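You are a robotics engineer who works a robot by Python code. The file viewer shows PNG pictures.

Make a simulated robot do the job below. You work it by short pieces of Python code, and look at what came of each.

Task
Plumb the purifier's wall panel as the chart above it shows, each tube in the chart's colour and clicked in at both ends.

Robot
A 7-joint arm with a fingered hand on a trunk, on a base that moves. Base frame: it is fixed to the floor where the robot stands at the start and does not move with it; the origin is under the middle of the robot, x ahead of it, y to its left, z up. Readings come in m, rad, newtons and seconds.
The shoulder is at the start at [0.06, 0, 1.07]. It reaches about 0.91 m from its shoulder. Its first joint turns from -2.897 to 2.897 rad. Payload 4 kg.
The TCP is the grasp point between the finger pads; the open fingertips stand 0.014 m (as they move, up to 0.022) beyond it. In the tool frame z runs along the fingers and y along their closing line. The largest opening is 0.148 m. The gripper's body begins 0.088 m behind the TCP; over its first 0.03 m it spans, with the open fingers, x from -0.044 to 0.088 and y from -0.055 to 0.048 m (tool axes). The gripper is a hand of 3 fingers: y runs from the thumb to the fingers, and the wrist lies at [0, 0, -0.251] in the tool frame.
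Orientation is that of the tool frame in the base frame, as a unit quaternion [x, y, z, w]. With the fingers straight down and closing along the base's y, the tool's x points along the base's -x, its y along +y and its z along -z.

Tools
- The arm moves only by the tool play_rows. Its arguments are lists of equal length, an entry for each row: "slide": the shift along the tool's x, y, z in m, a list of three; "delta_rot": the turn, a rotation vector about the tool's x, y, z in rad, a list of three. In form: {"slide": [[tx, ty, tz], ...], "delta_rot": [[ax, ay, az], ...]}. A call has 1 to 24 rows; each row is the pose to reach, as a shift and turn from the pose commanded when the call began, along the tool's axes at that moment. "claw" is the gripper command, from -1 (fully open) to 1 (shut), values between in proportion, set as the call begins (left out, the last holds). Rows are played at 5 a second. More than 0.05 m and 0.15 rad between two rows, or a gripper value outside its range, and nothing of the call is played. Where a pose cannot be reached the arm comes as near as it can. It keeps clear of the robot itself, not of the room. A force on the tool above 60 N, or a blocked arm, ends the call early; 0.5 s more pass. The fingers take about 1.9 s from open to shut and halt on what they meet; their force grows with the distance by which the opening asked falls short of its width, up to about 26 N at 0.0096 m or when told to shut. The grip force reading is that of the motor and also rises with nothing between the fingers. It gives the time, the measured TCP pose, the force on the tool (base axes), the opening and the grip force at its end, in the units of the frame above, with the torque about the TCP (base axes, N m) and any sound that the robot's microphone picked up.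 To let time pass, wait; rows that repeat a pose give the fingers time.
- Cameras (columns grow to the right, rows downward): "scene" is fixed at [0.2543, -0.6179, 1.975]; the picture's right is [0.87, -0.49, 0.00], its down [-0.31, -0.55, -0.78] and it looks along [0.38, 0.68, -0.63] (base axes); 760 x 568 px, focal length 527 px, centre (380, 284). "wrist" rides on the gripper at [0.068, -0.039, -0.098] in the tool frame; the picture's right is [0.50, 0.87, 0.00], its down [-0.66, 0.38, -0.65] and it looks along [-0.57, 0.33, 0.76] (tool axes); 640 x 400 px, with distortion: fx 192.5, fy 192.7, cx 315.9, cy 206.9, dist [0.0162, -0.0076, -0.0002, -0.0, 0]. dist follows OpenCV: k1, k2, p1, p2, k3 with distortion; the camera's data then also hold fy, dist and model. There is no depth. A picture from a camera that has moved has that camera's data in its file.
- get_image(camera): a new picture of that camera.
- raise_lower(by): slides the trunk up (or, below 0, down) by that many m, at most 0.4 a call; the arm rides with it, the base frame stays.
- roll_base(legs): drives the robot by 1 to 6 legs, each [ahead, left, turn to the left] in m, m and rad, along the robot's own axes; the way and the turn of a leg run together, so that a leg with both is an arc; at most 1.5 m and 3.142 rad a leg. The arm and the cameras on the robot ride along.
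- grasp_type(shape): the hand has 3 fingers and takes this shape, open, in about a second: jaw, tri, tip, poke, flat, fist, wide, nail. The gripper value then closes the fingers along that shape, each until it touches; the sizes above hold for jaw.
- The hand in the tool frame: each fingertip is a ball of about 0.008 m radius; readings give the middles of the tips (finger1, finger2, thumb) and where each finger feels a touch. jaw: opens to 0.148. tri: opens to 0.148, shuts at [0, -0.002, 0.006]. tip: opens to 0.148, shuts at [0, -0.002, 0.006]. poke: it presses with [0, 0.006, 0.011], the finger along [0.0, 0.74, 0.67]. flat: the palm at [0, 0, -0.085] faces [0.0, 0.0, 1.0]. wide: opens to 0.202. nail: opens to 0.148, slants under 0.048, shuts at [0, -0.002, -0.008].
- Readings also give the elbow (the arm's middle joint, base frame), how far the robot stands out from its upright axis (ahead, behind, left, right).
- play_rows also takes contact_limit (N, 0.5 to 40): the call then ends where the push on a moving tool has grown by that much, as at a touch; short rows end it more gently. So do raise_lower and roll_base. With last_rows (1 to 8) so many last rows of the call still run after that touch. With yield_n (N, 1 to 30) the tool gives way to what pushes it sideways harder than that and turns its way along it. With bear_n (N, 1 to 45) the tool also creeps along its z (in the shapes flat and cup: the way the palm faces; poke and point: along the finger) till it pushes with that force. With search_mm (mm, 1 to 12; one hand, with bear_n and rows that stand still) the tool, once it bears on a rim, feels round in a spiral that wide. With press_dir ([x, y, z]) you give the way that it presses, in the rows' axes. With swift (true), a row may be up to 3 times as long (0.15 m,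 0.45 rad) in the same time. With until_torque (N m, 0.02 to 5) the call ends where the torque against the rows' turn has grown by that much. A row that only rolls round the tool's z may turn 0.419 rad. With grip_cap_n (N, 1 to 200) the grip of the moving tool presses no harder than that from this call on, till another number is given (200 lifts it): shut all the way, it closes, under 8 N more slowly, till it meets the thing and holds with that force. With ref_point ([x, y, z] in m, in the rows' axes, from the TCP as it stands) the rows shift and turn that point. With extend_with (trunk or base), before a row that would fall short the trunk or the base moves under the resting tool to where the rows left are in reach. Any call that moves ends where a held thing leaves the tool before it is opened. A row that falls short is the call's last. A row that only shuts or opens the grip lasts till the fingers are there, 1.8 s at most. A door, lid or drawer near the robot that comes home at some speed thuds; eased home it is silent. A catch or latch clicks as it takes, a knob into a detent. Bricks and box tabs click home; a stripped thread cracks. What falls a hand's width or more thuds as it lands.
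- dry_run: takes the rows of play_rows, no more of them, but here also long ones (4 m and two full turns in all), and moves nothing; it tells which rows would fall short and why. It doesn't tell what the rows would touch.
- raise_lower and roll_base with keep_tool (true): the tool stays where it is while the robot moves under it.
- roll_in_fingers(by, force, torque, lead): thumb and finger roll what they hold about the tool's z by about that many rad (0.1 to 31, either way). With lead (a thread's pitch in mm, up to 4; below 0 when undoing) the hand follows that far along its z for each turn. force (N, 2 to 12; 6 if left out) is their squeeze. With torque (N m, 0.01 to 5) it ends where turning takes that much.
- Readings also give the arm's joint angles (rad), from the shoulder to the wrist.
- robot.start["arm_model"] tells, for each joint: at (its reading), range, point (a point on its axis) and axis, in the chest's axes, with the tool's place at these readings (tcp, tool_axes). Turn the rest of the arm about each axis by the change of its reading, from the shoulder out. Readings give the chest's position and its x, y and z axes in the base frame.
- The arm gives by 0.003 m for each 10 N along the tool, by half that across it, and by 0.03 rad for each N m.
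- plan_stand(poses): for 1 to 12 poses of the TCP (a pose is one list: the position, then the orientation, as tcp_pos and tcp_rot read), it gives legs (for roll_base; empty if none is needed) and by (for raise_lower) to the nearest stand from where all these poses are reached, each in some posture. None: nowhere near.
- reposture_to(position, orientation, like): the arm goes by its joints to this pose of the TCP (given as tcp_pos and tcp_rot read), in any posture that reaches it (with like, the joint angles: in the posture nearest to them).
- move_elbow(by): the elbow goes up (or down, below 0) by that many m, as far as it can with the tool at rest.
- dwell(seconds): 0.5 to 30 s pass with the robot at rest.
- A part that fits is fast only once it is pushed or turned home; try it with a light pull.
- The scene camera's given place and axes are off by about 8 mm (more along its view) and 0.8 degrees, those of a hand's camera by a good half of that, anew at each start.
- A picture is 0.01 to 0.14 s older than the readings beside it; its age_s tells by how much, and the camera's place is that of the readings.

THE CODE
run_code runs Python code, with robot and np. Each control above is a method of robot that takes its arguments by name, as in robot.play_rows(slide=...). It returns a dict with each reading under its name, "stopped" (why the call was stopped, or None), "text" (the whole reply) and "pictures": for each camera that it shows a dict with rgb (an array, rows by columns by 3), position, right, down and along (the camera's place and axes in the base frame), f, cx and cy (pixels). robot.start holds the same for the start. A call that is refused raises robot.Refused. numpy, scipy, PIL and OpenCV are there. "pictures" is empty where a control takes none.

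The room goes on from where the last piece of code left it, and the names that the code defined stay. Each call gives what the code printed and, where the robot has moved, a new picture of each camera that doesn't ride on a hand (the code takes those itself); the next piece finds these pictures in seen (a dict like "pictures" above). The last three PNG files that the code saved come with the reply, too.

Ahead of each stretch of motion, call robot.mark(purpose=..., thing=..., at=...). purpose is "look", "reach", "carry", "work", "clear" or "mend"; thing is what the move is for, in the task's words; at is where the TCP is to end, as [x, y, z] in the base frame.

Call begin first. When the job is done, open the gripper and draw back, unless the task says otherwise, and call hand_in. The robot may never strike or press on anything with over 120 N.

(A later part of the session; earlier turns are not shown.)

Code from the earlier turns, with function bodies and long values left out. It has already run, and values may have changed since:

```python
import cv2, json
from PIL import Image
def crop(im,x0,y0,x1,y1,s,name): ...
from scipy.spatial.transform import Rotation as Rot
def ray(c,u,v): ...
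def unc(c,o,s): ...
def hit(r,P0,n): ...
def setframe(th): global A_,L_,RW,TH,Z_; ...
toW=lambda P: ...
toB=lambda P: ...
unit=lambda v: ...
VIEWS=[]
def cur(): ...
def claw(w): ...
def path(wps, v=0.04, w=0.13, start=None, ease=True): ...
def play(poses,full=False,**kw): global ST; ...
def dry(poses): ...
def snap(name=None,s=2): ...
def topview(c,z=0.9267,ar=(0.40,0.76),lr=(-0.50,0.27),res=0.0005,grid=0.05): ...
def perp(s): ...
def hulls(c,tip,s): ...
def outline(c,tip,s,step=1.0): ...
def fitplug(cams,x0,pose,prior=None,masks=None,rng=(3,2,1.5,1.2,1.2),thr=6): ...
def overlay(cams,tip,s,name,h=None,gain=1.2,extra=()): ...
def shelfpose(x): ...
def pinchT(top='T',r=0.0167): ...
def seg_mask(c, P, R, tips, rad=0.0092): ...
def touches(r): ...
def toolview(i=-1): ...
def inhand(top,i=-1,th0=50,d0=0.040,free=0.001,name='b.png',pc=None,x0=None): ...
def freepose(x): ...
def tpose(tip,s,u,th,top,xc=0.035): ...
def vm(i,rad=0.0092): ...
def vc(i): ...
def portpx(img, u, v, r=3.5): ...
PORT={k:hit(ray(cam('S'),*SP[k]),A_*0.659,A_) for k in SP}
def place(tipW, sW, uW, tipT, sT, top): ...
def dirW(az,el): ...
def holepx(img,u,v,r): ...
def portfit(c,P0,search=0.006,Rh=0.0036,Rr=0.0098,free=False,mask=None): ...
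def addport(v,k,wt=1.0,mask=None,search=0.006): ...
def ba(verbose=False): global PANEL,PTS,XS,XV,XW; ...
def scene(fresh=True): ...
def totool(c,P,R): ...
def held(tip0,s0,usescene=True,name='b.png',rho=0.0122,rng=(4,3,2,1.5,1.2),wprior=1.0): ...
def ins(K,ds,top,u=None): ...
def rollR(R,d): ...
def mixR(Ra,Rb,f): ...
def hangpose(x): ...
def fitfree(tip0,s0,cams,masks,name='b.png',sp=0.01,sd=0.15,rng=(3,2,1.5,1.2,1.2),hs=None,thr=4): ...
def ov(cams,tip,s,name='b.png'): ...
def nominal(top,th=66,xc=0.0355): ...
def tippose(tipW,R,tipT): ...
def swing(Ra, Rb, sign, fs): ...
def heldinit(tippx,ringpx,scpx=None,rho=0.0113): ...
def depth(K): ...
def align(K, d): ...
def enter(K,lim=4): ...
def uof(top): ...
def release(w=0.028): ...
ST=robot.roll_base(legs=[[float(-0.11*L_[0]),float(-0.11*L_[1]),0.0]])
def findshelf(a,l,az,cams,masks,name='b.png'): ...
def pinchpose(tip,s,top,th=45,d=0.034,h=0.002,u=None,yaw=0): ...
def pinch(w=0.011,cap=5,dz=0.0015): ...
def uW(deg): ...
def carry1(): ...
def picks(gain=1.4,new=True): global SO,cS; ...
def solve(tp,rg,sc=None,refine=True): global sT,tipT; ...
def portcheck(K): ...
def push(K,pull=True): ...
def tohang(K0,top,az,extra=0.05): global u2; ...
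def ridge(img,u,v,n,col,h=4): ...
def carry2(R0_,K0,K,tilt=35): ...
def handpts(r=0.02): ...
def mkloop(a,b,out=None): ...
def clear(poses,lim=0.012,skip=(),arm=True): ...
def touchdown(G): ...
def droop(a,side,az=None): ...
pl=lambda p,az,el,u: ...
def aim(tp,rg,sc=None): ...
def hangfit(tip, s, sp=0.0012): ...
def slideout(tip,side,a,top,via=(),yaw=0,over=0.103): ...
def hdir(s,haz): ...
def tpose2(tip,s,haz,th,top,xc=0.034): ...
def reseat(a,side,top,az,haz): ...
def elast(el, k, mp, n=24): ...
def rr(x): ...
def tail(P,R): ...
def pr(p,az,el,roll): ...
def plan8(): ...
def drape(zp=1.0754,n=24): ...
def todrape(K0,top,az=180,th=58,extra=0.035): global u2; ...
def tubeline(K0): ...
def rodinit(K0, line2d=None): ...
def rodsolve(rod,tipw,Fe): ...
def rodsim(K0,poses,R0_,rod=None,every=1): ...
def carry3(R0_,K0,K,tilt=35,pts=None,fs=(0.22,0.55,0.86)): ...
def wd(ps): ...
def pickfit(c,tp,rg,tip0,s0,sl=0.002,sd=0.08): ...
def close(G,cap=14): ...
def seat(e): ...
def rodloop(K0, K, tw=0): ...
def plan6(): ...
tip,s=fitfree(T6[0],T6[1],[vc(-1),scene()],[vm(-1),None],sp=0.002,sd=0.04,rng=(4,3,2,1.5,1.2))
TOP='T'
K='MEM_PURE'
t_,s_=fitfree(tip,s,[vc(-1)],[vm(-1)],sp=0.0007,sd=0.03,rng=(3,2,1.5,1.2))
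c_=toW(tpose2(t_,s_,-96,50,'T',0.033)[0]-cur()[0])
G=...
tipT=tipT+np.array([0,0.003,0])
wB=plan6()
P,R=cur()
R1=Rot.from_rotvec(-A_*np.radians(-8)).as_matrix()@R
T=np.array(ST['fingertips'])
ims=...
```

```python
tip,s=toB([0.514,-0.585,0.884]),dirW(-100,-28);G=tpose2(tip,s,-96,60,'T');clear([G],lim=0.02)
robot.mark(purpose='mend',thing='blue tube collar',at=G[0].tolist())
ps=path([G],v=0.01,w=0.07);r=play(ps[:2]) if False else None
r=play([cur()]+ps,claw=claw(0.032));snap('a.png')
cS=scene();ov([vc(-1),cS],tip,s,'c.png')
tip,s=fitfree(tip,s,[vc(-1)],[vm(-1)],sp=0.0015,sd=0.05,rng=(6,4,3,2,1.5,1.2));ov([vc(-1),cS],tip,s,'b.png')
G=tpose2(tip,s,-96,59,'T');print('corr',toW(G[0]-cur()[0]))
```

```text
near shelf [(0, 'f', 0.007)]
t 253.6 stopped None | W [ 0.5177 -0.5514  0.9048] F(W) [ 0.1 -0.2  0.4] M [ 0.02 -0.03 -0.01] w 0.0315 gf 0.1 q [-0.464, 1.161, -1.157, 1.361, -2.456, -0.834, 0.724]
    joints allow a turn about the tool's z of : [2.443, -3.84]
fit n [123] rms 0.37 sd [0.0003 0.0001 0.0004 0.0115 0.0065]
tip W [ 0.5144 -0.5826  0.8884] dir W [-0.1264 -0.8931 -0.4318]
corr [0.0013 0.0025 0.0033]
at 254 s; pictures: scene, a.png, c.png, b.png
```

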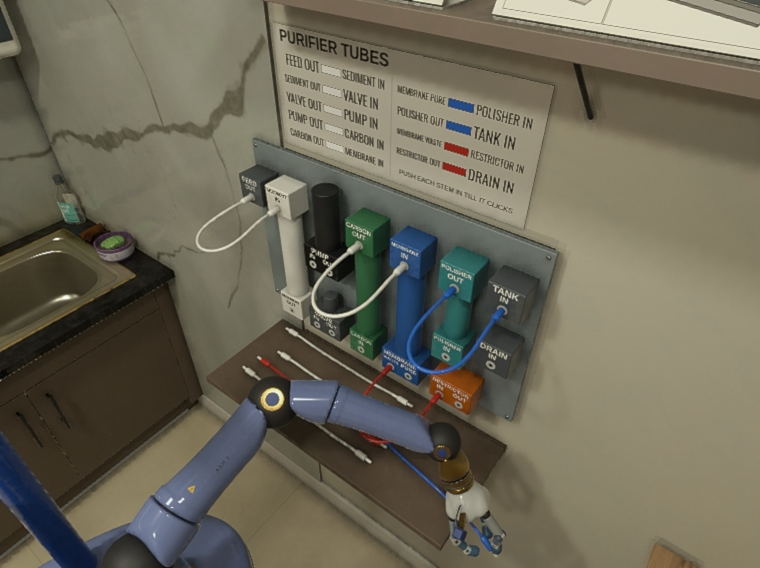

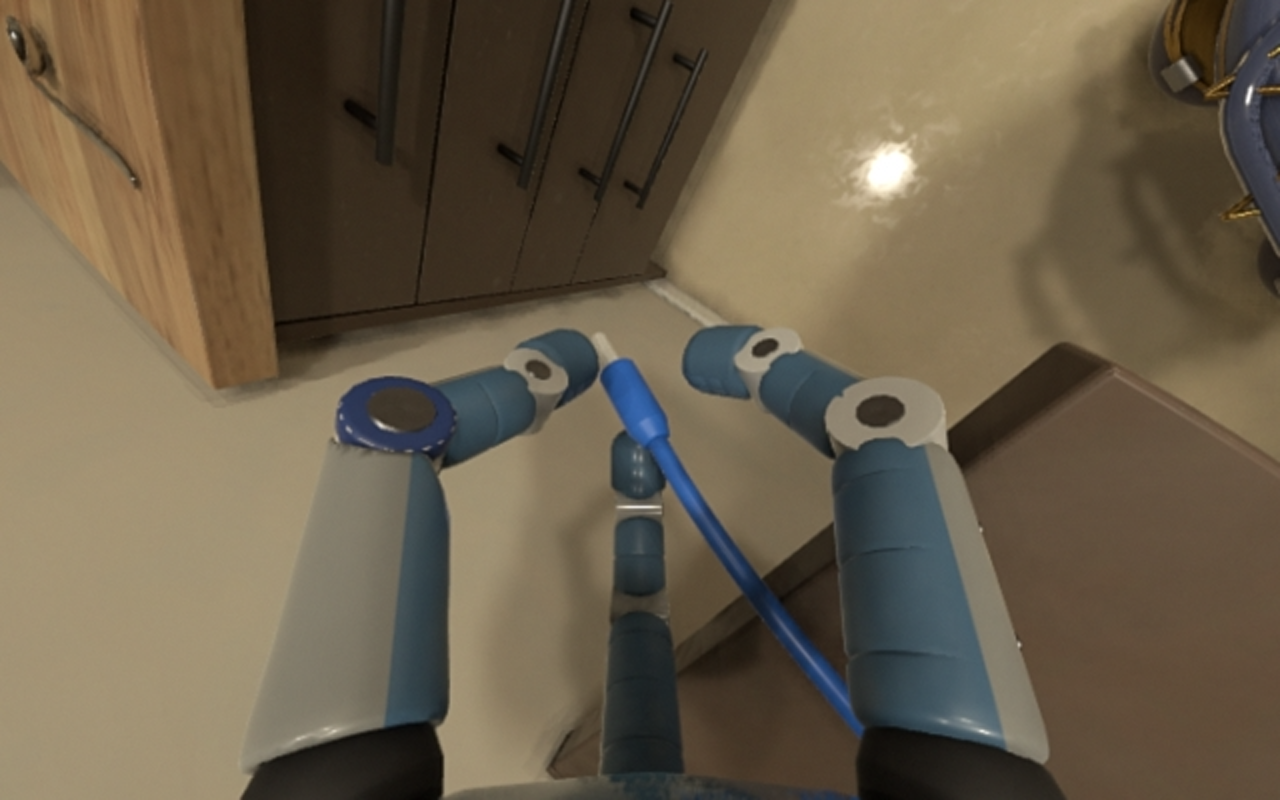

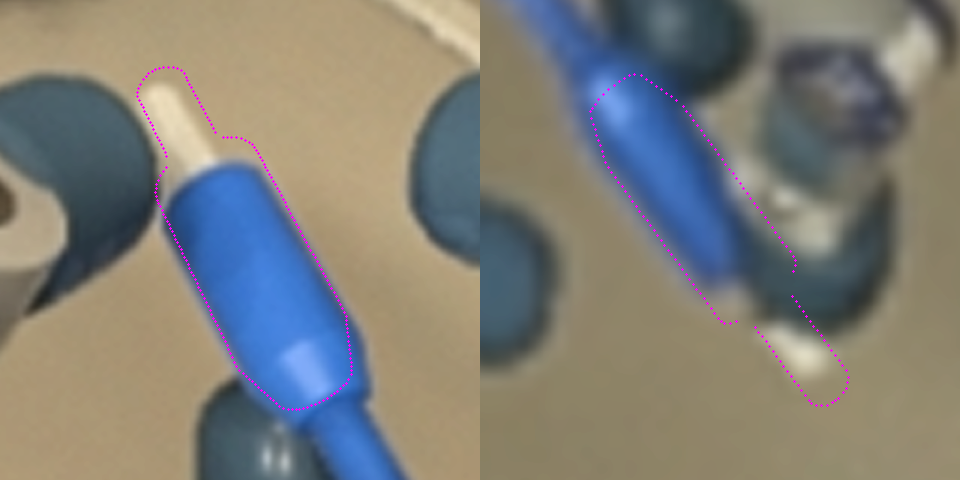

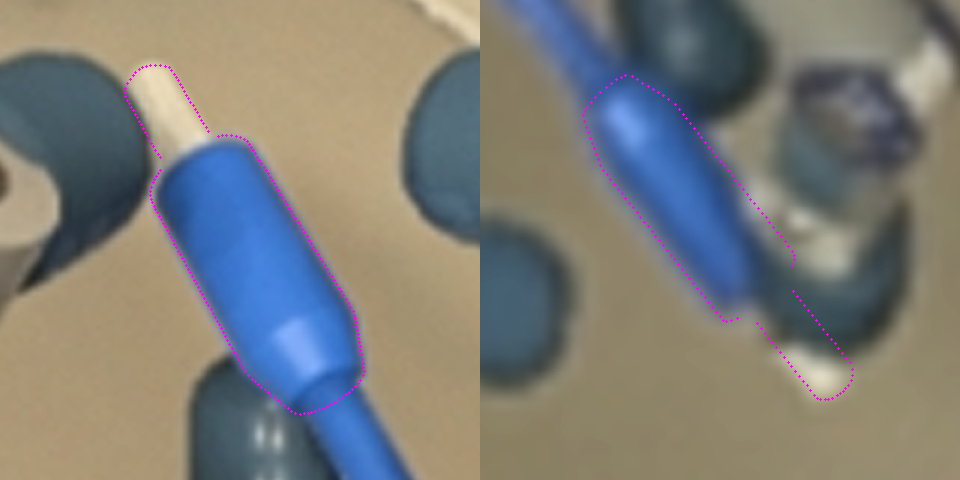

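```python
def tripod():
    T=np.array(ST['fingertips']);i={'T':2,'1':0,'2':1}[TOP];o=[T[j] for j in range(3) if j!=i]
    b=np.linalg.norm(o[0]-o[1]);h=np.linalg.norm(T[i]-(o[0]+o[1])/2);print('base %.4f height %.4f ratio %.2f'%(b,h,h/b));return h/b
G=tpose2(tip,s,-96,60,'T');G=(G[0]-Z_*0.0008,G[1]);clear([G],lim=0.02)
ok=close(G);print(ok)
if ok and tripod()>0.69:
    tipT,sT=nominal('T',72,0.0345);wB=plan6();robot.mark(purpose='carry',thing='blue tube to MEMBRANE PURE',at=wB[-1][0].tolist())
    r=play(path(wB));tripod();snap('a.png');picks(new=False)
else:crop(VIEWS[-1]['rgb'],0,0,640,400,2,'a.png')
```

```text
near shelf [(0, 'f', 0.003)]
t 255.1 stopped None | W [ 0.5186 -0.5494  0.9073] F(W) [0.8 0.  0.3] M [-0.01 -0.02 -0.03] w 0.0105 gf 14.2 q [-0.497, 1.171, -1.178, 1.388, -2.461, -0.805, 0.744]
    mean force : [0.29, 0.11, -0.17]
    touch : [[0.008, 0.0047, 0.0054], [-0.0049, 0.0039, 0.0035], [0.0005, -0.0044, 0.0068]]
    joints allow a turn about the tool's z of : [2.443, -4.014]
tips [[0.0124, 0.0059, 0.0048], [-0.0098, 0.0055, 0.0044], [0.0002, -0.0103, 0.0042]]
sides [0.0222 0.0187 0.0203]
True
base 0.0222 height 0.0160 ratio 0.72
t 261.5 stopped None | W [ 0.6034 -0.257   1.0747] F(W) [ 1.  -0.1  1.2] M [0. 0. 0.] w 0.0101 gf 13.7 q [1.211, 1.306, 1.632, 2.21, -2.546, 0.389, -1.101]
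    touch : [[0.0066, 0.0067, 0.0053], [-0.0043, 0.0052, 0.0046], [-0.0007, -0.0022, 0.0056]]
    joints allow a turn about the tool's z of : [4.887, -2.269]
base 0.0221 height 0.0119 ratio 0.54
at 263 s; pictures: scene, a.png, p.png
```

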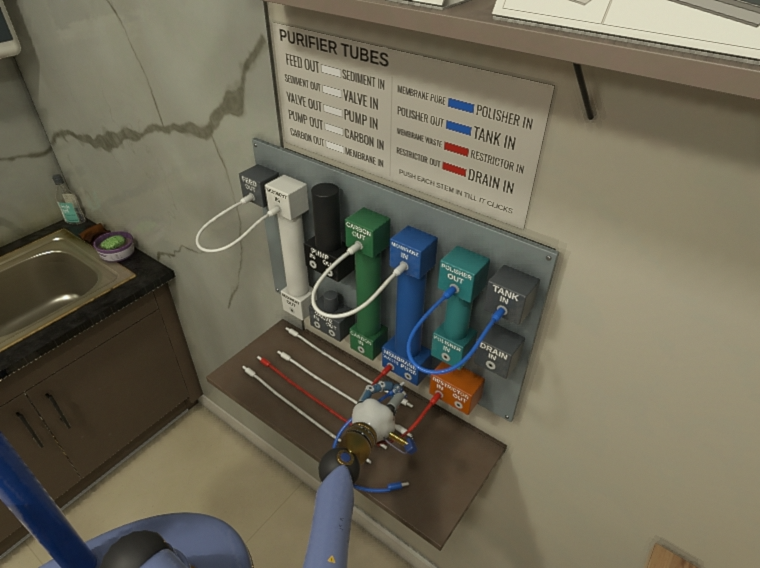

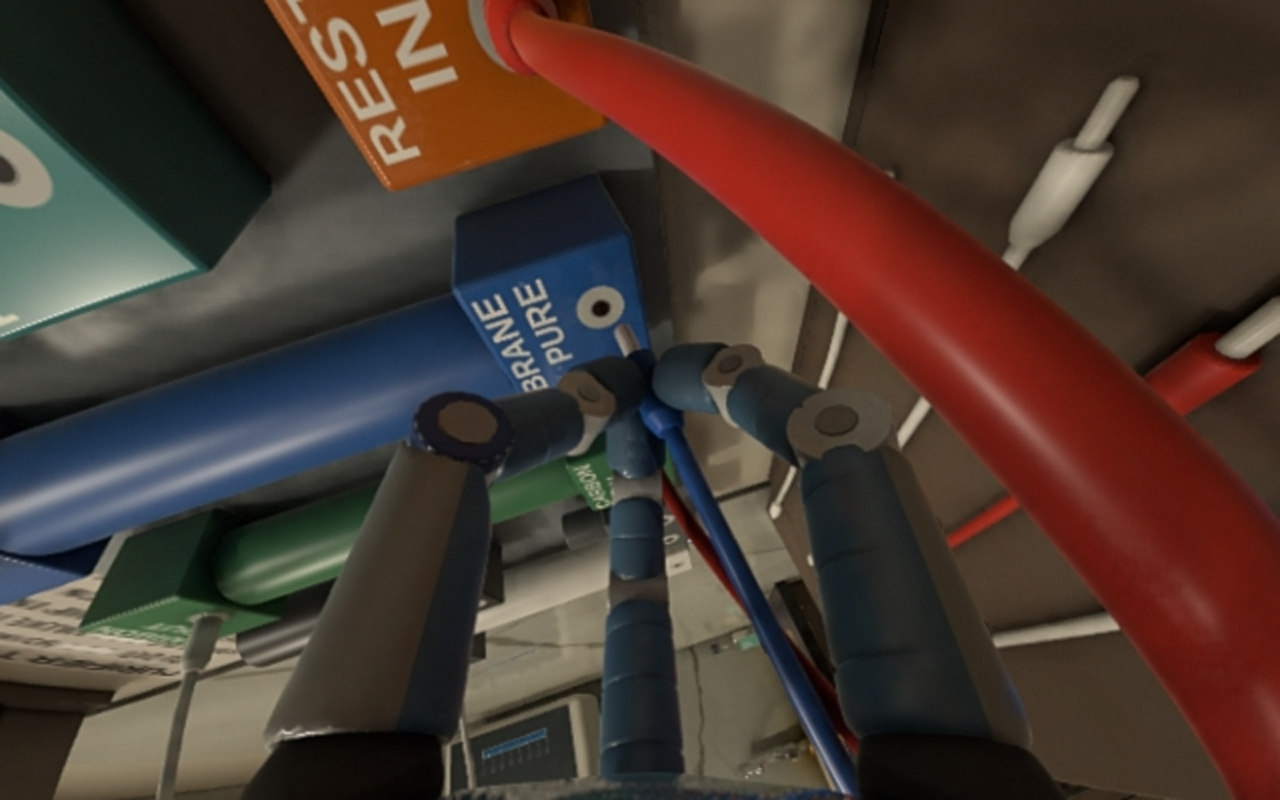

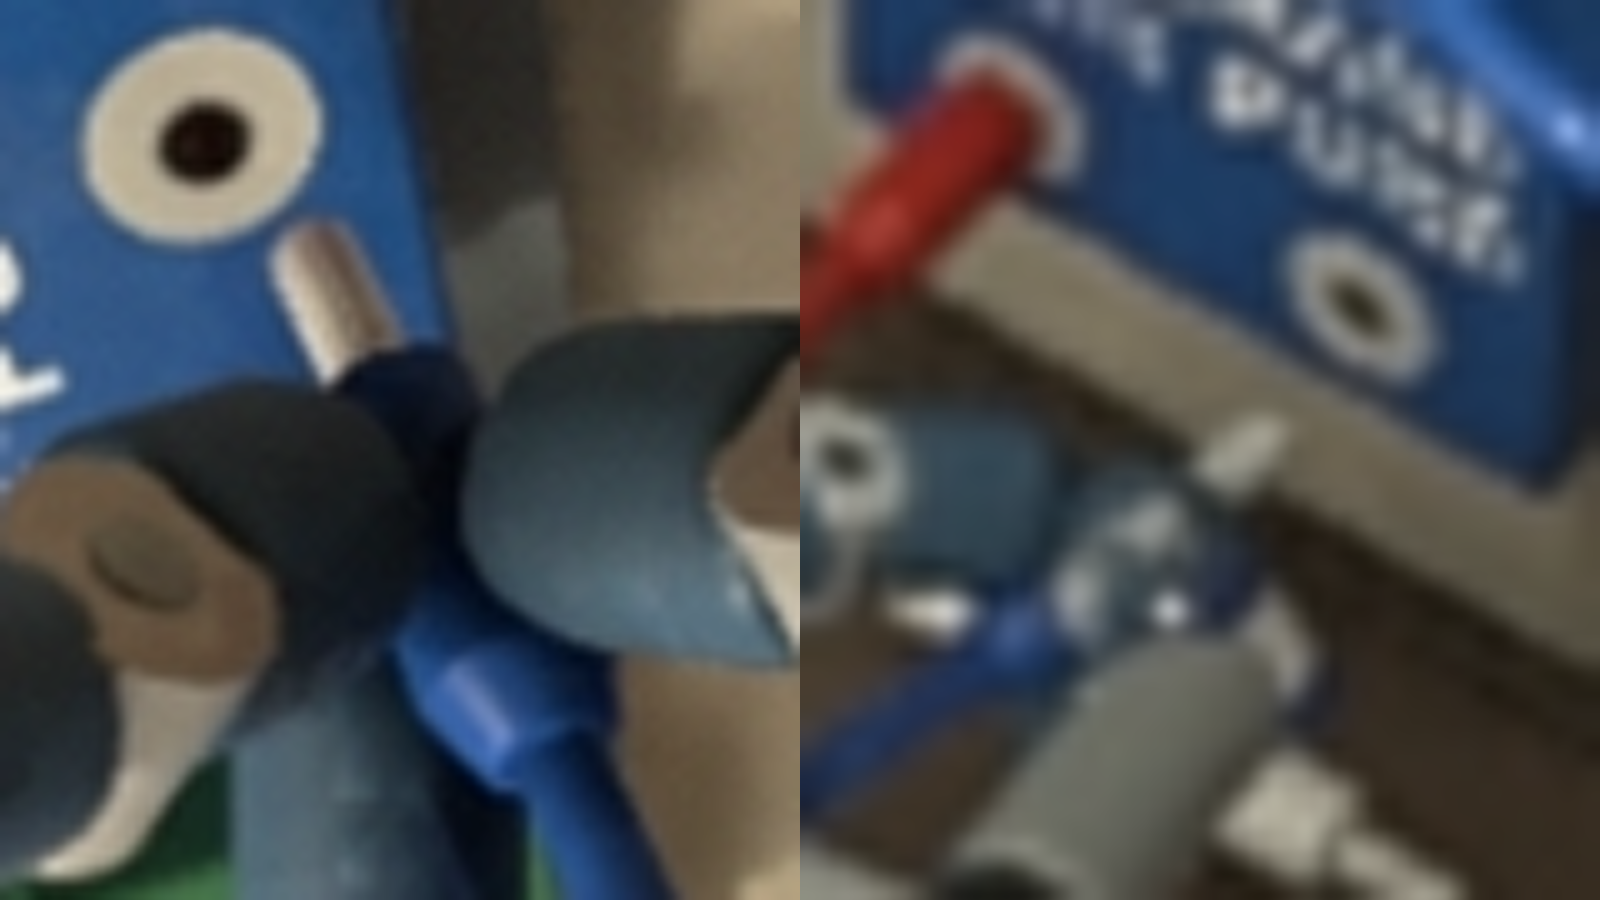

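```python
solve((313,253),(555,757),(1268,432));e=portcheck(K);print(tipT,sT)
F=align(K,-0.005);print(toW(F[0]-cur()[0]),np.degrees(Rot.from_matrix(cur()[1].T@F[1]).magnitude()));clear([F,(F[0]+A_*0.021,F[1])],arm=False)
```

```text
[-0.3 -0.1  0.4 -0.2 -0.2  0.2 -0.4  0.   0.2  0.4]
init [ 0.0037 -0.0091  0.0357] [ 0.0679 -0.4388  0.896 ]
fit n [79] rms 0.29 sd [0.0002 0.0001 0.0002 0.006  0.0076]
tipT [ 0.0041 -0.0095  0.0354] sT [ 0.0775 -0.456   0.8866] theta 62.4 d [0.0109 0.0112 0.0115] ax [-0.0336 -0.0354 -0.0308]
  tip W [ 0.64   -0.2587  1.0707] dir W [ 0.9839 -0.1637  0.0718]
off [-0.0162 -0.0009 -0.0047] dir [ 0.9858 -0.1538  0.0678]
port seen off map [-0.     -0.0009 -0.0001] 0.05
[ 0.0039 -0.0093  0.0356] [ 0.0727 -0.4474  0.8914]
[ 0.0117 -0.0047  0.0072] 9.674993445393978
  near MEM_IN [(1, 'f', -0.002)]
at 263 s; pictures: c.png, b.png
```

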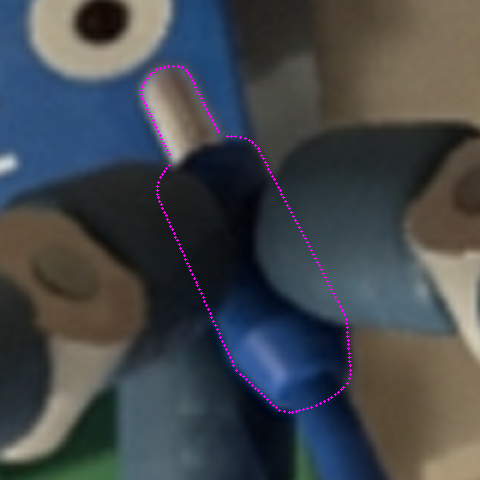

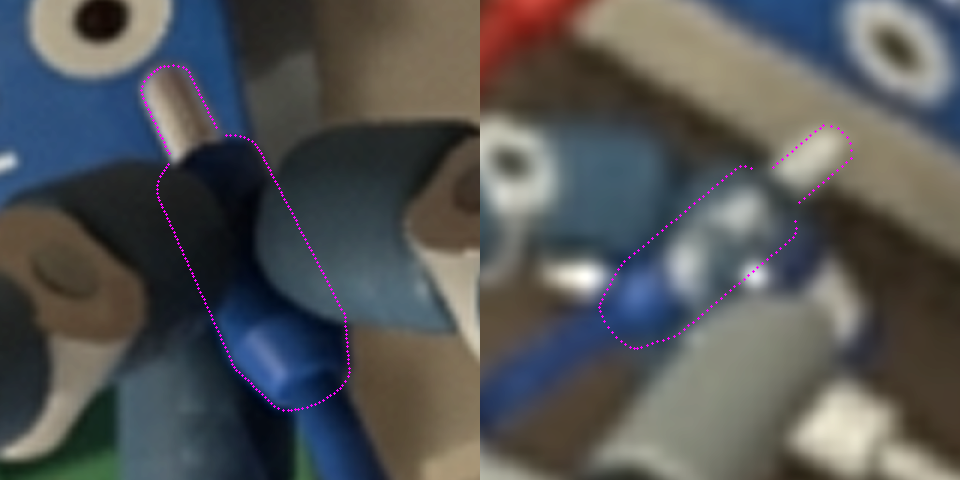

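```python
sn=seat(e);tripod();ov([toolview(),totool(scene(),*cur())],tipT,sT,'b.png')
```

```text
t 265.1 stopped None | W [ 0.6251 -0.2623  1.081 ] F(W) [-2.6  0.1 -0.5] M [-0.01 -0.01  0.05] w 0.0097 gf 13.9 q [1.157, 1.038, 1.464, 2.005, -2.37, -0.021, -1.124]
    touch : [[0.0071, 0.0071, 0.0054], [-0.0043, 0.0056, 0.0052], [-0.0018, -0.001, 0.0069]]
    joints allow a turn about the tool's z of : [4.712, -2.269]
depth [ 0.005  -0.0002 -0.0009]
t 266.6 stopped None | W [ 0.6385 -0.2635  1.0827] F(W) [-12.7   0.1  -1.3] M [-0.02  0.08  0.06] w 0.0096 gf 14.2 q [1.105, 1.026, 1.429, 1.953, -2.363, -0.04, -1.119]
    touch : [[0.0067, 0.0076, 0.0052], [-0.005, 0.0049, 0.0047], [-0.0007, -0.0012, 0.0061]]
    joints allow a turn about the tool's z of : [4.712, -2.269]
    heard : snap
depth [ 0.0184 -0.0014  0.0008]
SNAP
t 267.7 stopped None | W [ 0.6347 -0.2616  1.0807] F(W) [ 9.8  0.2 -0.3] M [-0.02 -0.06  0.01] w 0.0103 gf 14.6 q [1.127, 1.04, 1.452, 1.979, -2.365, -0.017, -1.127]
    touch : [[0.0059, 0.0055, 0.0054], [-0.005, 0.0045, 0.0048], [-0.0009, -0.0017, 0.0069]]
    joints allow a turn about the tool's z of : [4.712, -2.269]
pull depth [ 0.0147  0.0004 -0.0012]
base 0.0229 height 0.0134 ratio 0.59
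at 268 s; pictures: scene, a.png, b.png
```

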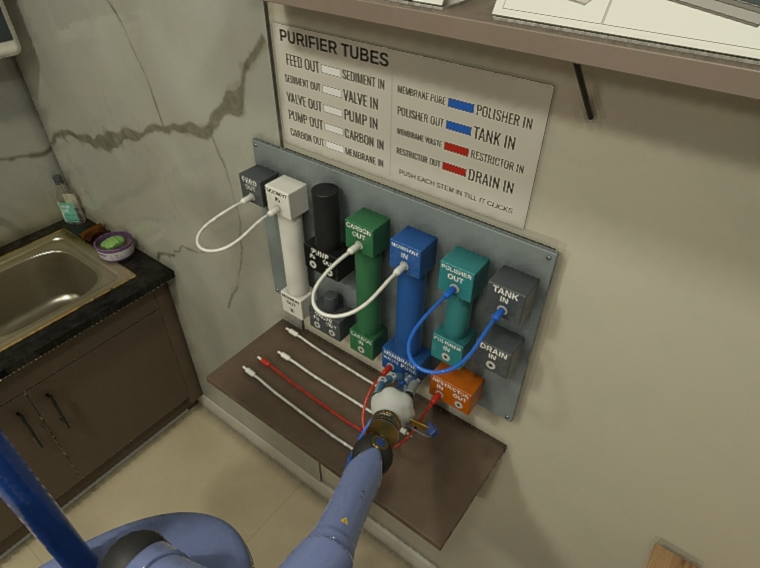

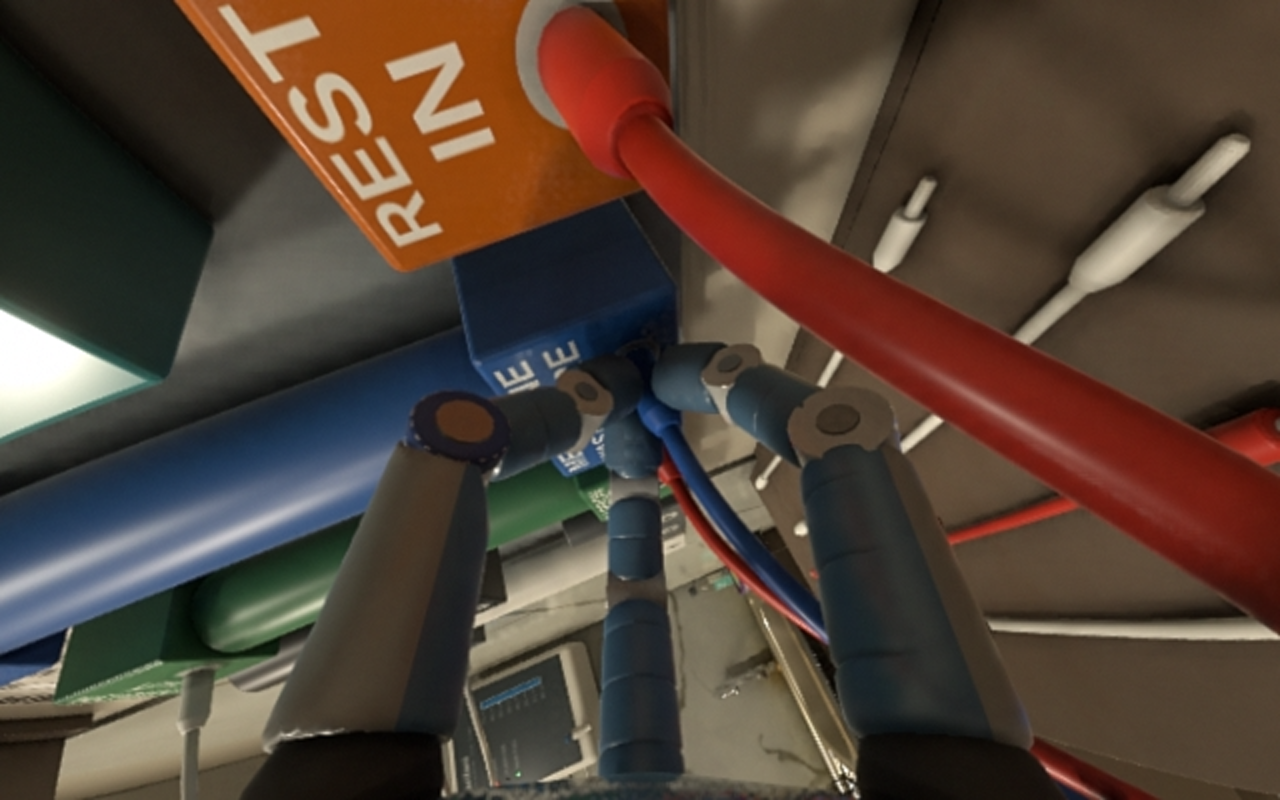

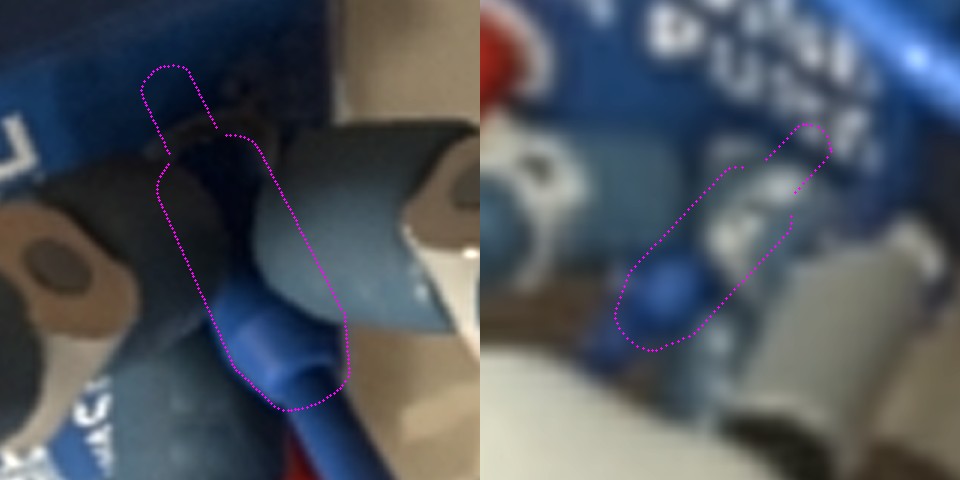

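```python
K0,K='MEM_PURE','POL_IN'
P,R=cur();u=uof(TOP);u2=dirW(180,0)
tip=toB([0.40,-0.26,0.80]);s=unit(toB([-0.15,0,-1]));G2=tpose(tip,s,u2,63,'T',0.034);pre=(G2[0]+u2*0.05+Z_*0.01,G2[1])
Rs=swing(R,G2[1],1,(0.3,0.72))
wpsA=[(P+u*0.04-A_*0.03,R),(toB([0.49,-0.29,1.125]),Rs[0]),(toB([0.375,-0.275,1.0]),Rs[1]),pre]
psA=path(wpsA);wd(psA);clear(psA)
old=(tipT,sT);tipT,sT=nominal('T',70,0.0345)
def carry6(R0_,tilt=-15):
    F=place(PORT[K]-A_*0.014,A_,uW(tilt),tipT,sT,TOP);Rs=swing(R0_,F[1],-1,(0.25,0.55,0.85))
    return [tippose(toB(p_),R_,tipT) for p_,R_ in zip(([0.39,-0.36,0.92],[0.47,-0.435,1.08],[0.59,-0.385,1.185]),Rs)]+[F]
p2=path(carry6(G2[1]),start=G2);wd(p2);Xs=rodsim(K0,p2,G2[1],every=2);clear(p2,arm=False);r=dry(psA+[G2]+p2)
tipT,sT=old
crop(scene()['rgb'],300,360,480,520,6,'a.png')
```

```text
turn [ 46.  59. 137.]
wrist-shoulder min 0.236 max 0.423
  near MEM_IN [(0, 'f', 0.009)]
  near loop RES_IN [(0, 'f', 0.011), (1, 'f', 0.007)]
turn [ -16.  -73. -152.]
wrist-shoulder min 0.273 max 0.443
0 [ 0.4  -0.27  0.81] hand gap 0.009 p low over shelf 0.075 F/w 0.30 bend 6 twist -0 a min 0.401
2 [ 0.39  -0.307  0.85 ] hand gap 0.010 p low over shelf 0.120 F/w 0.40 bend 7 twist 1 a min 0.388
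4 [ 0.388 -0.341  0.893] hand gap 0.014 p low over shelf 0.141 F/w 0.43 bend 9 twist 7 a min 0.381
6 [ 0.393 -0.371  0.937] hand gap 0.018 p low over shelf 0.154 F/w 0.41 bend 10 twist 18 a min 0.379
8 [ 0.411 -0.401  0.986] hand gap 0.021 p low over shelf 0.155 F/w 0.39 bend 11 twist 35 a min 0.386
10 [ 0.438 -0.425  1.034] hand gap 0.024 p low over shelf 0.155 F/w 0.36 bend 12 twist 56 a min 0.399
12 [ 0.468 -0.435  1.077] hand gap 0.026 p low over shelf 0.155 F/w 0.34 bend 12 twist 73 a min 0.412
14 [ 0.499 -0.429  1.115] hand gap 0.027 p low over shelf 0.155 F/w 0.32 bend 13 twist 89 a min 0.424
16 [ 0.536 -0.415  1.151] hand gap 0.025 p low over shelf 0.154 F/w 0.30 bend 13 twist 107 a min 0.437
18 [ 0.572 -0.395  1.177] hand gap 0.023 p low over shelf 0.153 F/w 0.28 bend 14 twist 120 a min 0.451
20 [ 0.605 -0.375  1.189] hand gap 0.020 p low over shelf 0.152 F/w 0.27 bend 14 twist 123 a min 0.463
22 [ 0.635 -0.35   1.195] hand gap 0.017 p low over shelf 0.151 F/w 0.26 bend 16 twist 122 a min 0.475
23 [ 0.642 -0.344  1.195] hand gap 0.016 p low over shelf 0.151 F/w 0.26 bend 16 twist 121 a min 0.479
  all clear
49 rows; dry: would fall short: row 6, 7, 8 (row 6: joint 4 at its end (1 is at the shoulder); short by 0.037 m and 0.192 rad; another posture of the arm reaches the last pose; with extend_with the robot looks for a place from which the rows are in reach)
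fingertips at the last pose, as now bent (base frame): [[0.693, -0.091, 1.187], [0.686, -0.072, 1.196], [0.694, -0.082, 1.204]]
at 268 s; pictures: scene, a.png
```

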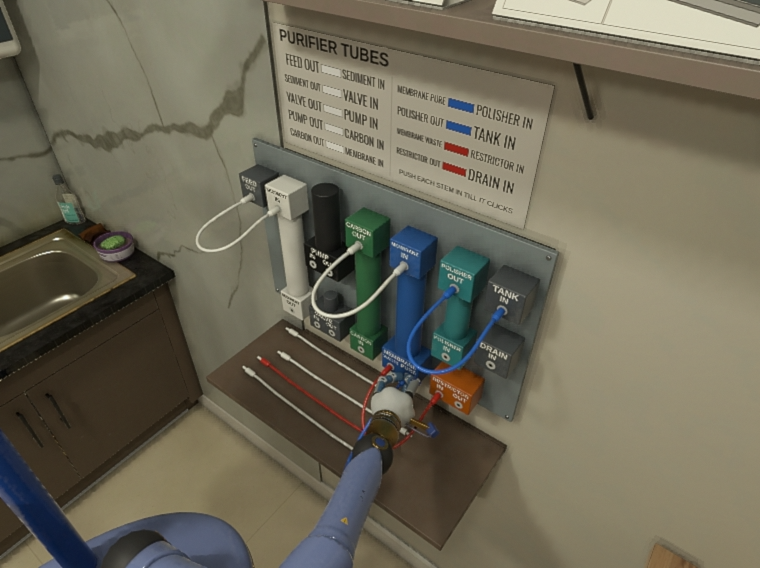

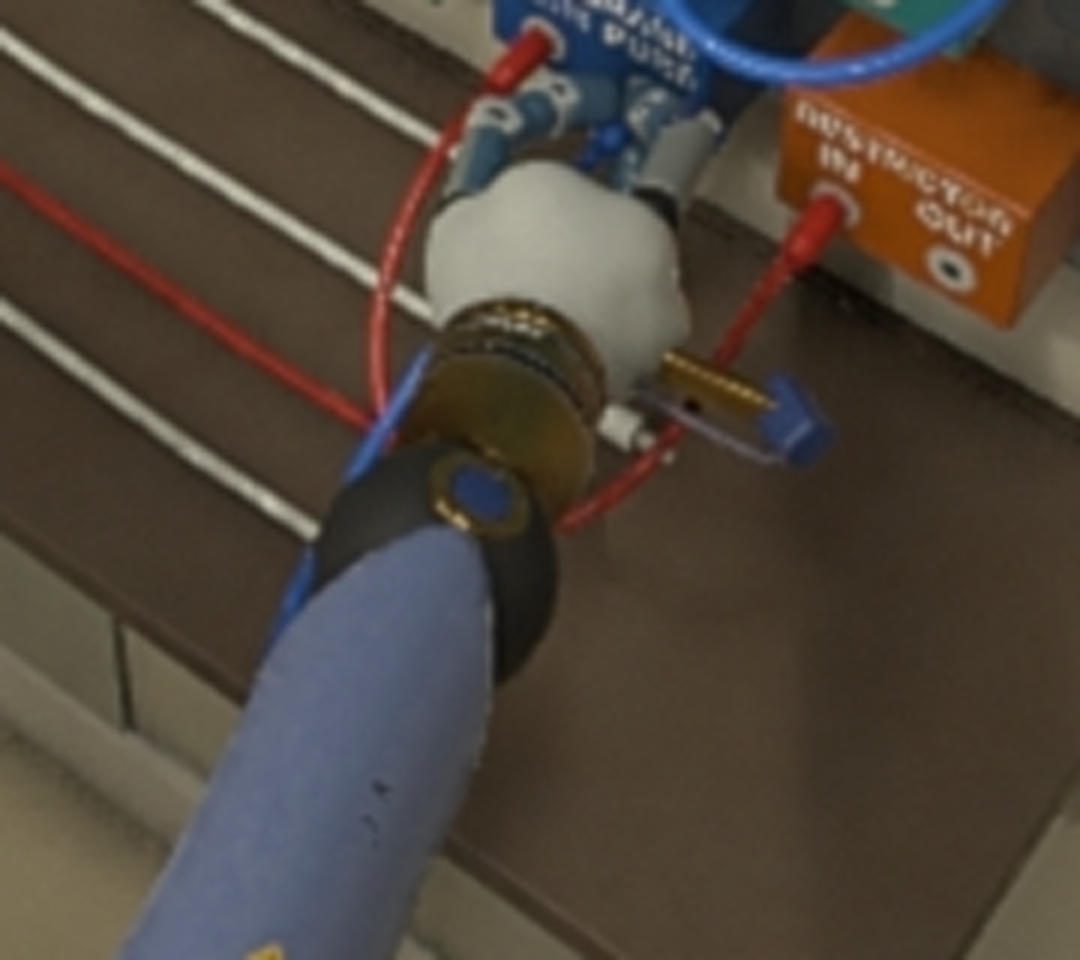

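```python
old=(tipT,sT)
for az in(200,212,224):
    tipT,sT=old
    P,R=cur();u=uof(TOP);u2=dirW(az,0)
    tip=toB([0.40,-0.255,0.80]);s=unit(toB([-0.18,0,-1]));G2=tpose(tip,s,u2,63,'T',0.034);pre=(G2[0]+u2*0.045+Z_*0.01,G2[1])
    Rs=swing(R,G2[1],1,(0.3,0.75))
    wpsA=[(P+u*0.04-A_*0.03,R),(toB([0.51,-0.32,1.12]),Rs[0]),(toB([0.39,-0.32,0.99]),Rs[1]),pre]
    psA=path(wpsA);wd(psA);clear(psA+[G2],lim=0.02)
    tipT,sT=nominal('T',70,0.0345)
    p2=path(carry6(G2[1],0),start=G2);wd(p2);r=dry(psA+[G2]+p2)
tipT,sT=old
```

```text
turn [ 24.  66. 126.]
wrist-shoulder min 0.299 max 0.423
  near MEM_IN [(0, 'f', 0.01)]
  near loop RES_IN [(0, 'f', 0.012), (1, 'f', 0.004), (2, 'f', 0.011), (3, 'f', 0.018)]
  near shelf [(22, 'f', 0.01)]
turn [  24.  -74. -149.]
wrist-shoulder min 0.314 max 0.433
47 rows; dry: every row is in reach
fingertips at the last pose, as now bent (base frame): [[0.694, -0.093, 1.19], [0.686, -0.072, 1.193], [0.693, -0.08, 1.205]]
turn [ 12.  69. 119.]
wrist-shoulder min 0.327 max 0.423
  near MEM_IN [(0, 'f', 0.01)]
  near loop RES_IN [(0, 'f', 0.012), (1, 'f', 0.004), (2, 'f', 0.012), (3, 'f', 0.019)]
  near shelf [(21, 'f', 0.002)]
turn [  37.  -70. -140.]
wrist-shoulder min 0.335 max 0.433
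45 rows; dry: every row is in reach
fingertips at the last pose, as now bent (base frame): [[0.694, -0.093, 1.19], [0.686, -0.072, 1.193], [0.693, -0.08, 1.205]]
turn [ -1.  70. 111.]
wrist-shoulder min 0.354 max 0.423
  near MEM_IN [(0, 'f', 0.009)]
  near loop RES_IN [(0, 'f', 0.012), (1, 'f', 0.005), (2, 'f', 0.012), (3, 'f', 0.019)]
  near shelf [(21, 'f', -0.005)]
turn [  48.  -66. -131.]
wrist-shoulder min 0.356 max 0.433
44 rows; dry: every row is in reach
fingertips at the last pose, as now bent (base frame): [[0.694, -0.093, 1.19], [0.686, -0.072, 1.193], [0.693, -0.08, 1.205]]
at 268 s; pictures: scene
```

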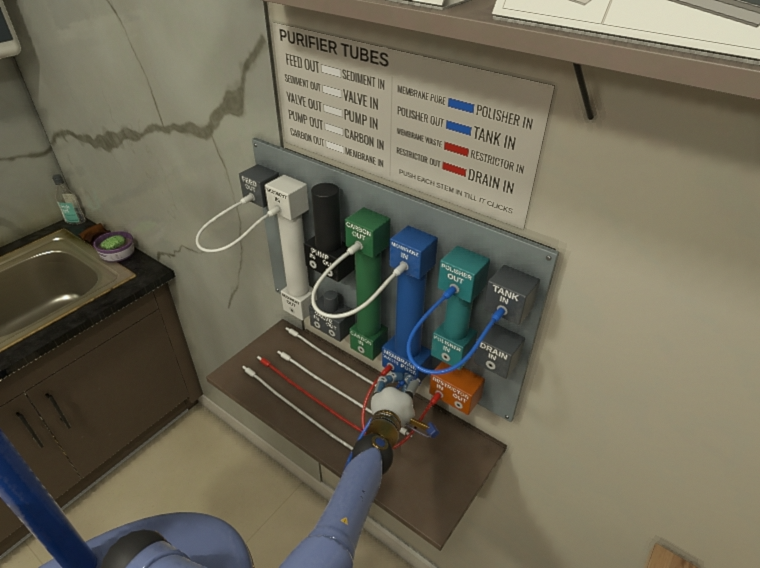

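```python
P,R=cur();u=uof(TOP);u2=dirW(200,0)
robot.mark(purpose='clear',thing='blue tube in MEMBRANE PURE',at=(P+u*0.035+Z_*0.012-A_*0.03).tolist())
release(0.026);P,R=cur()
tip=toB([0.40,-0.255,0.80]);s=unit(toB([-0.18,0,-1]));G2=tpose(tip,s,u2,63,'T',0.034);pre=(G2[0]+u2*0.045+Z_*0.05,G2[1])
Rs=swing(R,G2[1],1,(0.3,0.78))
wpsA=[(P+u*0.032+Z_*0.014-A_*0.03,R),(toB([0.51,-0.312,1.135]),Rs[0]),(toB([0.385,-0.315,1.0]),Rs[1]),pre]
psA=path(wpsA);wd(psA);clear(psA)
robot.mark(purpose='reach',thing='free end of the blue tube',at=G2[0].tolist())
r=play(psA[:3])
if not r['stopped']:r=play(psA[3:],claw=claw(0.036))
snap('a.png');cS=scene();crop(cS['rgb'],290,360,470,560,5,'b.png')
```

```text
t 270.8 stopped None | W [ 0.636  -0.2633  1.0826] F(W) [-3.  -0.2 -0.7] M [ 0.01  0.01 -0.06] w 0.0253 gf 0.0 q [1.124, 1.035, 1.447, 1.974, -2.361, -0.024, -1.126]
    mean force : [-1.09, -0.31, -0.4]
    touch : [None, None, [0.0049, -0.0207, 0.0156]]
    joints allow a turn about the tool's z of : [6.283, -2.269]
[[0.0186, 0.0112, 0.0059], [-0.0178, 0.0104, 0.0048], [0.0, -0.0187, 0.0058]]
turn [ 24.  66. 126.]
wrist-shoulder min 0.306 max 0.426
  near MEM_IN [(0, 'f', 0.008)]
t 271.9 stopped None | W [ 0.5688 -0.2978  1.1288] F(W) [ 0.2 -0.1 -0.9] M [-0.04 -0.02 -0.02] w 0.0259 gf 0.2 q [1.421, 0.791, 1.539, 2.08, -2.236, -0.197, -0.981]
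    joints allow a turn about the tool's z of : [4.363, -2.618]
t 276.1 stopped None | W [ 0.3614 -0.2687  0.8889] F(W) [ 0.6 -0.7  0.4] M [ 0.02 -0.01  0.02] w 0.0354 gf 0.1 q [2.424, -0.384, 2.091, 2.41, -2.079, -0.738, 1.232]
    joints allow a turn about the tool's z of : [1.92, -4.363]
at 276 s; pictures: scene, a.png, b.png
```

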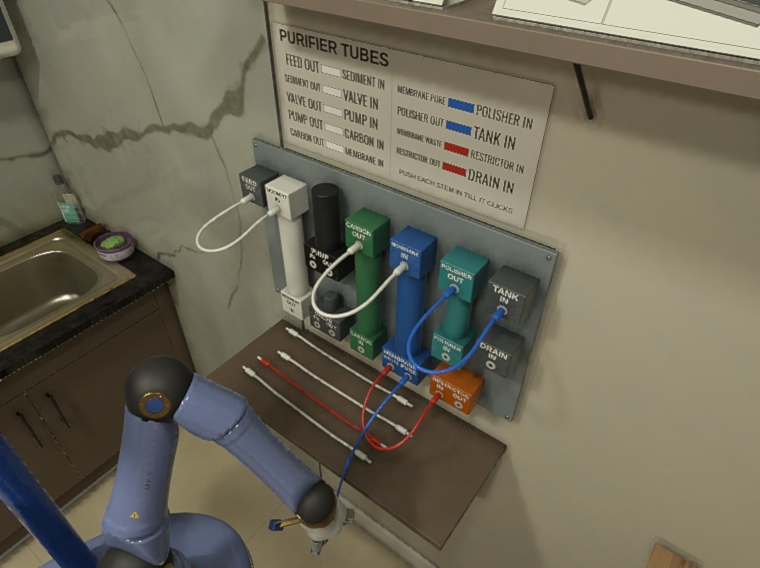

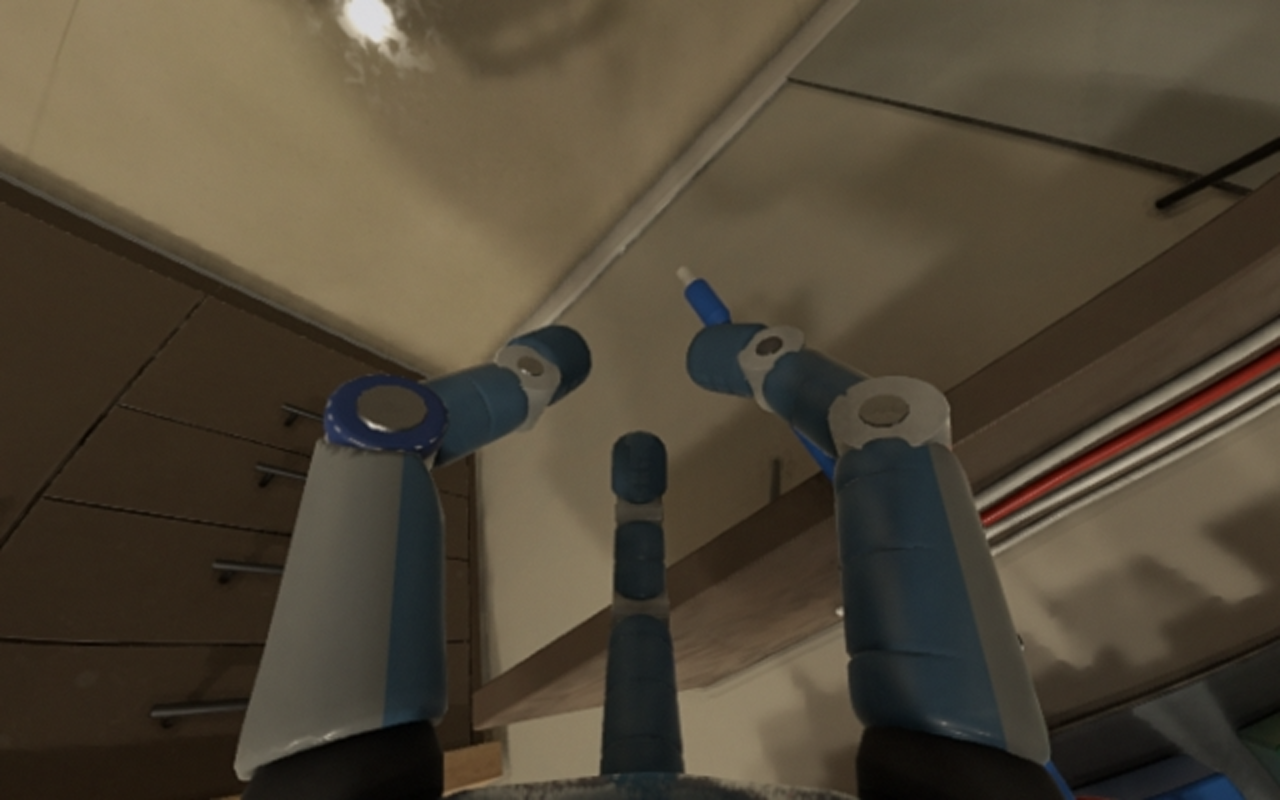

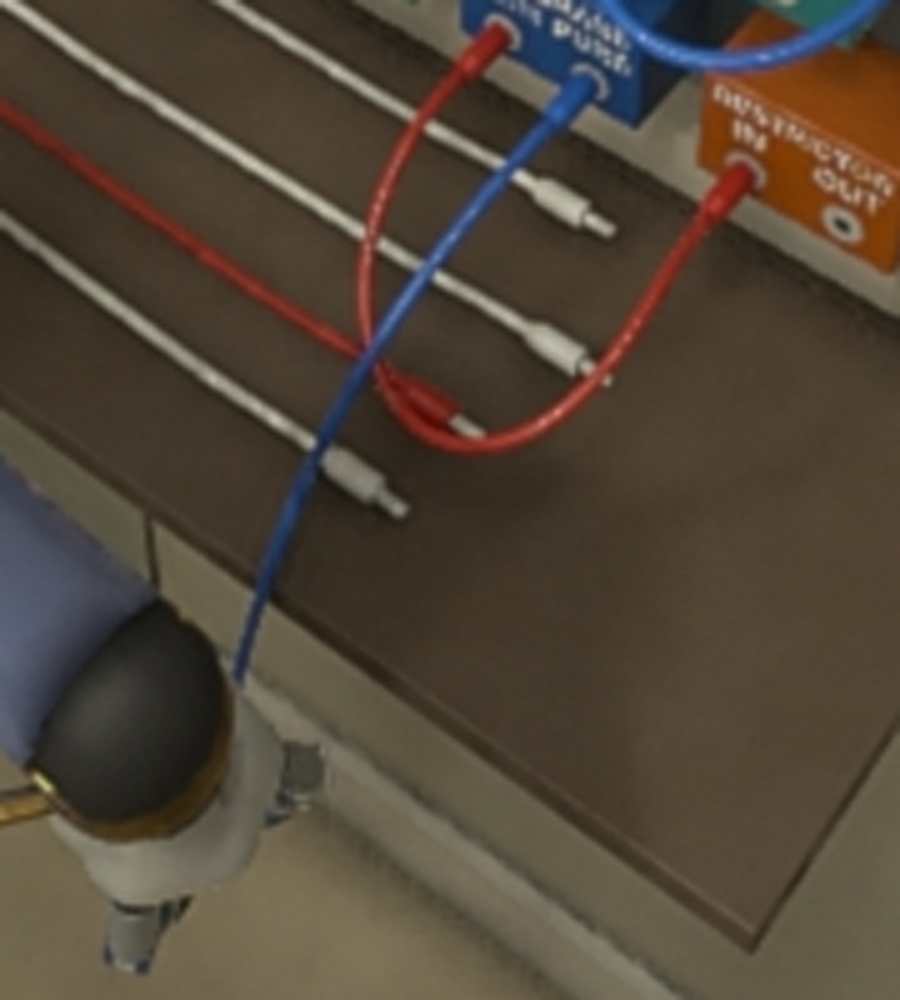

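```python
for q in[(262,590),(240,675),(285,515)]:
    p=unc(q,(290,360),5);print(q,[toW(hit(ray(cS,*p),toB([a_,0,0]),A_)).round(4) for a_ in(0.4455,0.43)])
c=vc(-1);crop(np.clip(c['rgb']*1.5,0,255).astype(np.uint8),320,120,440,260,8,'a.png');print(toW(c['position']))
```

```text
(262, 590) [array([ 0.4455, -0.2356,  0.9169]), array([ 0.43  , -0.2506,  0.9535])]
(240, 675) [array([ 0.4455, -0.2174,  0.8245]), array([ 0.43  , -0.233 ,  0.8644])]
(285, 515) [array([ 0.4455, -0.2522,  0.9924]), array([ 0.43  , -0.2666,  1.0264])]
[ 0.2771 -0.2352  0.97  ]
at 276 s; pictures: a.png
```

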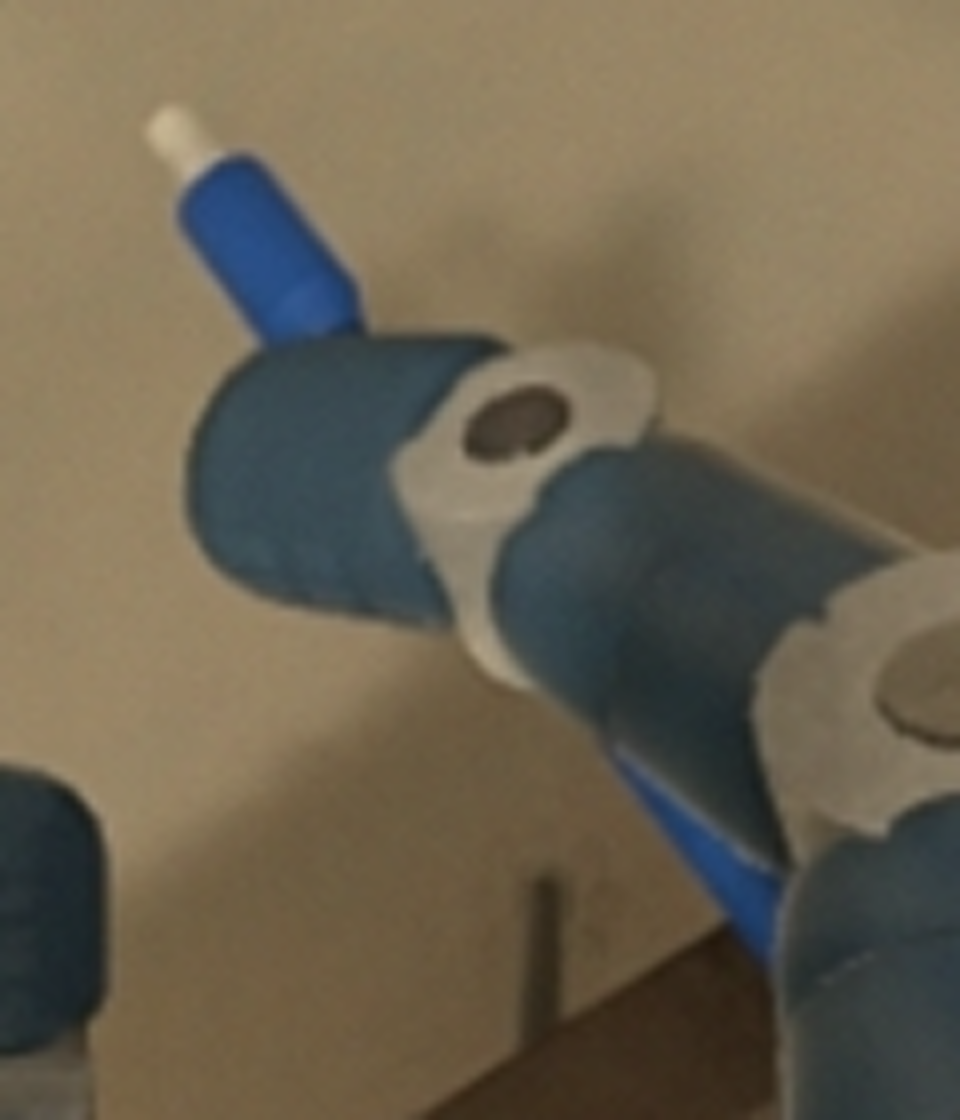

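```python
o,d=ray(c,*unc((168,125),(320,120),8));o2,d2=ray(c,*unc((335,355),(320,120),8))
for z in(0.78,0.79,0.80,0.81):print(toW(hit((o,d),Z_*z,Z_)).round(4),toW(hit((o2,d2),Z_*(z+0.044),Z_)).round(4))
# plane of the tube seen from the scene camera, lower stretch
r1,r2=ray(cS,*unc((262,590),(290,360),5)),ray(cS,*unc((240,675),(290,360),5));n=unit(np.cross(r1[1],r2[1]))
print('on scene plane',toW(hit((o,d),r1[0],n)),toW(hit((o2,d2),r1[0],n)),toW(hit(ray(c,*unc((740,890),(320,120),8)),r1[0],n)))
tip=hit((o,d),Z_*0.793,Z_);s=unit(tip-hit((o2,d2),Z_*0.837,Z_))
tip,s=fitfree(tip,s,[c],[vm(-1)],sp=0.002,sd=0.05,rng=(2,1.5,1.2,1.2))
```

```text
[ 0.411  -0.2339  0.78  ] [ 0.4231 -0.2361  0.824 ]
[ 0.404  -0.2339  0.79  ] [ 0.4131 -0.2361  0.834 ]
[ 0.3969 -0.234   0.8   ] [ 0.4031 -0.236   0.844 ]
[ 0.3899 -0.2341  0.81  ] [ 0.3931 -0.2359  0.854 ]
on scene plane [ 0.4008 -0.234   0.7945] [ 0.4124 -0.2361  0.8348] [ 0.4347 -0.2388  0.9053]
fit n [76] rms 0.26 sd [0.0009 0.0004 0.0014 0.0135 0.0169]
tip W [ 0.4063 -0.2339  0.7859] dir W [-0.2096  0.0392 -0.977 ]
at 276 s; pictures: b.png
```

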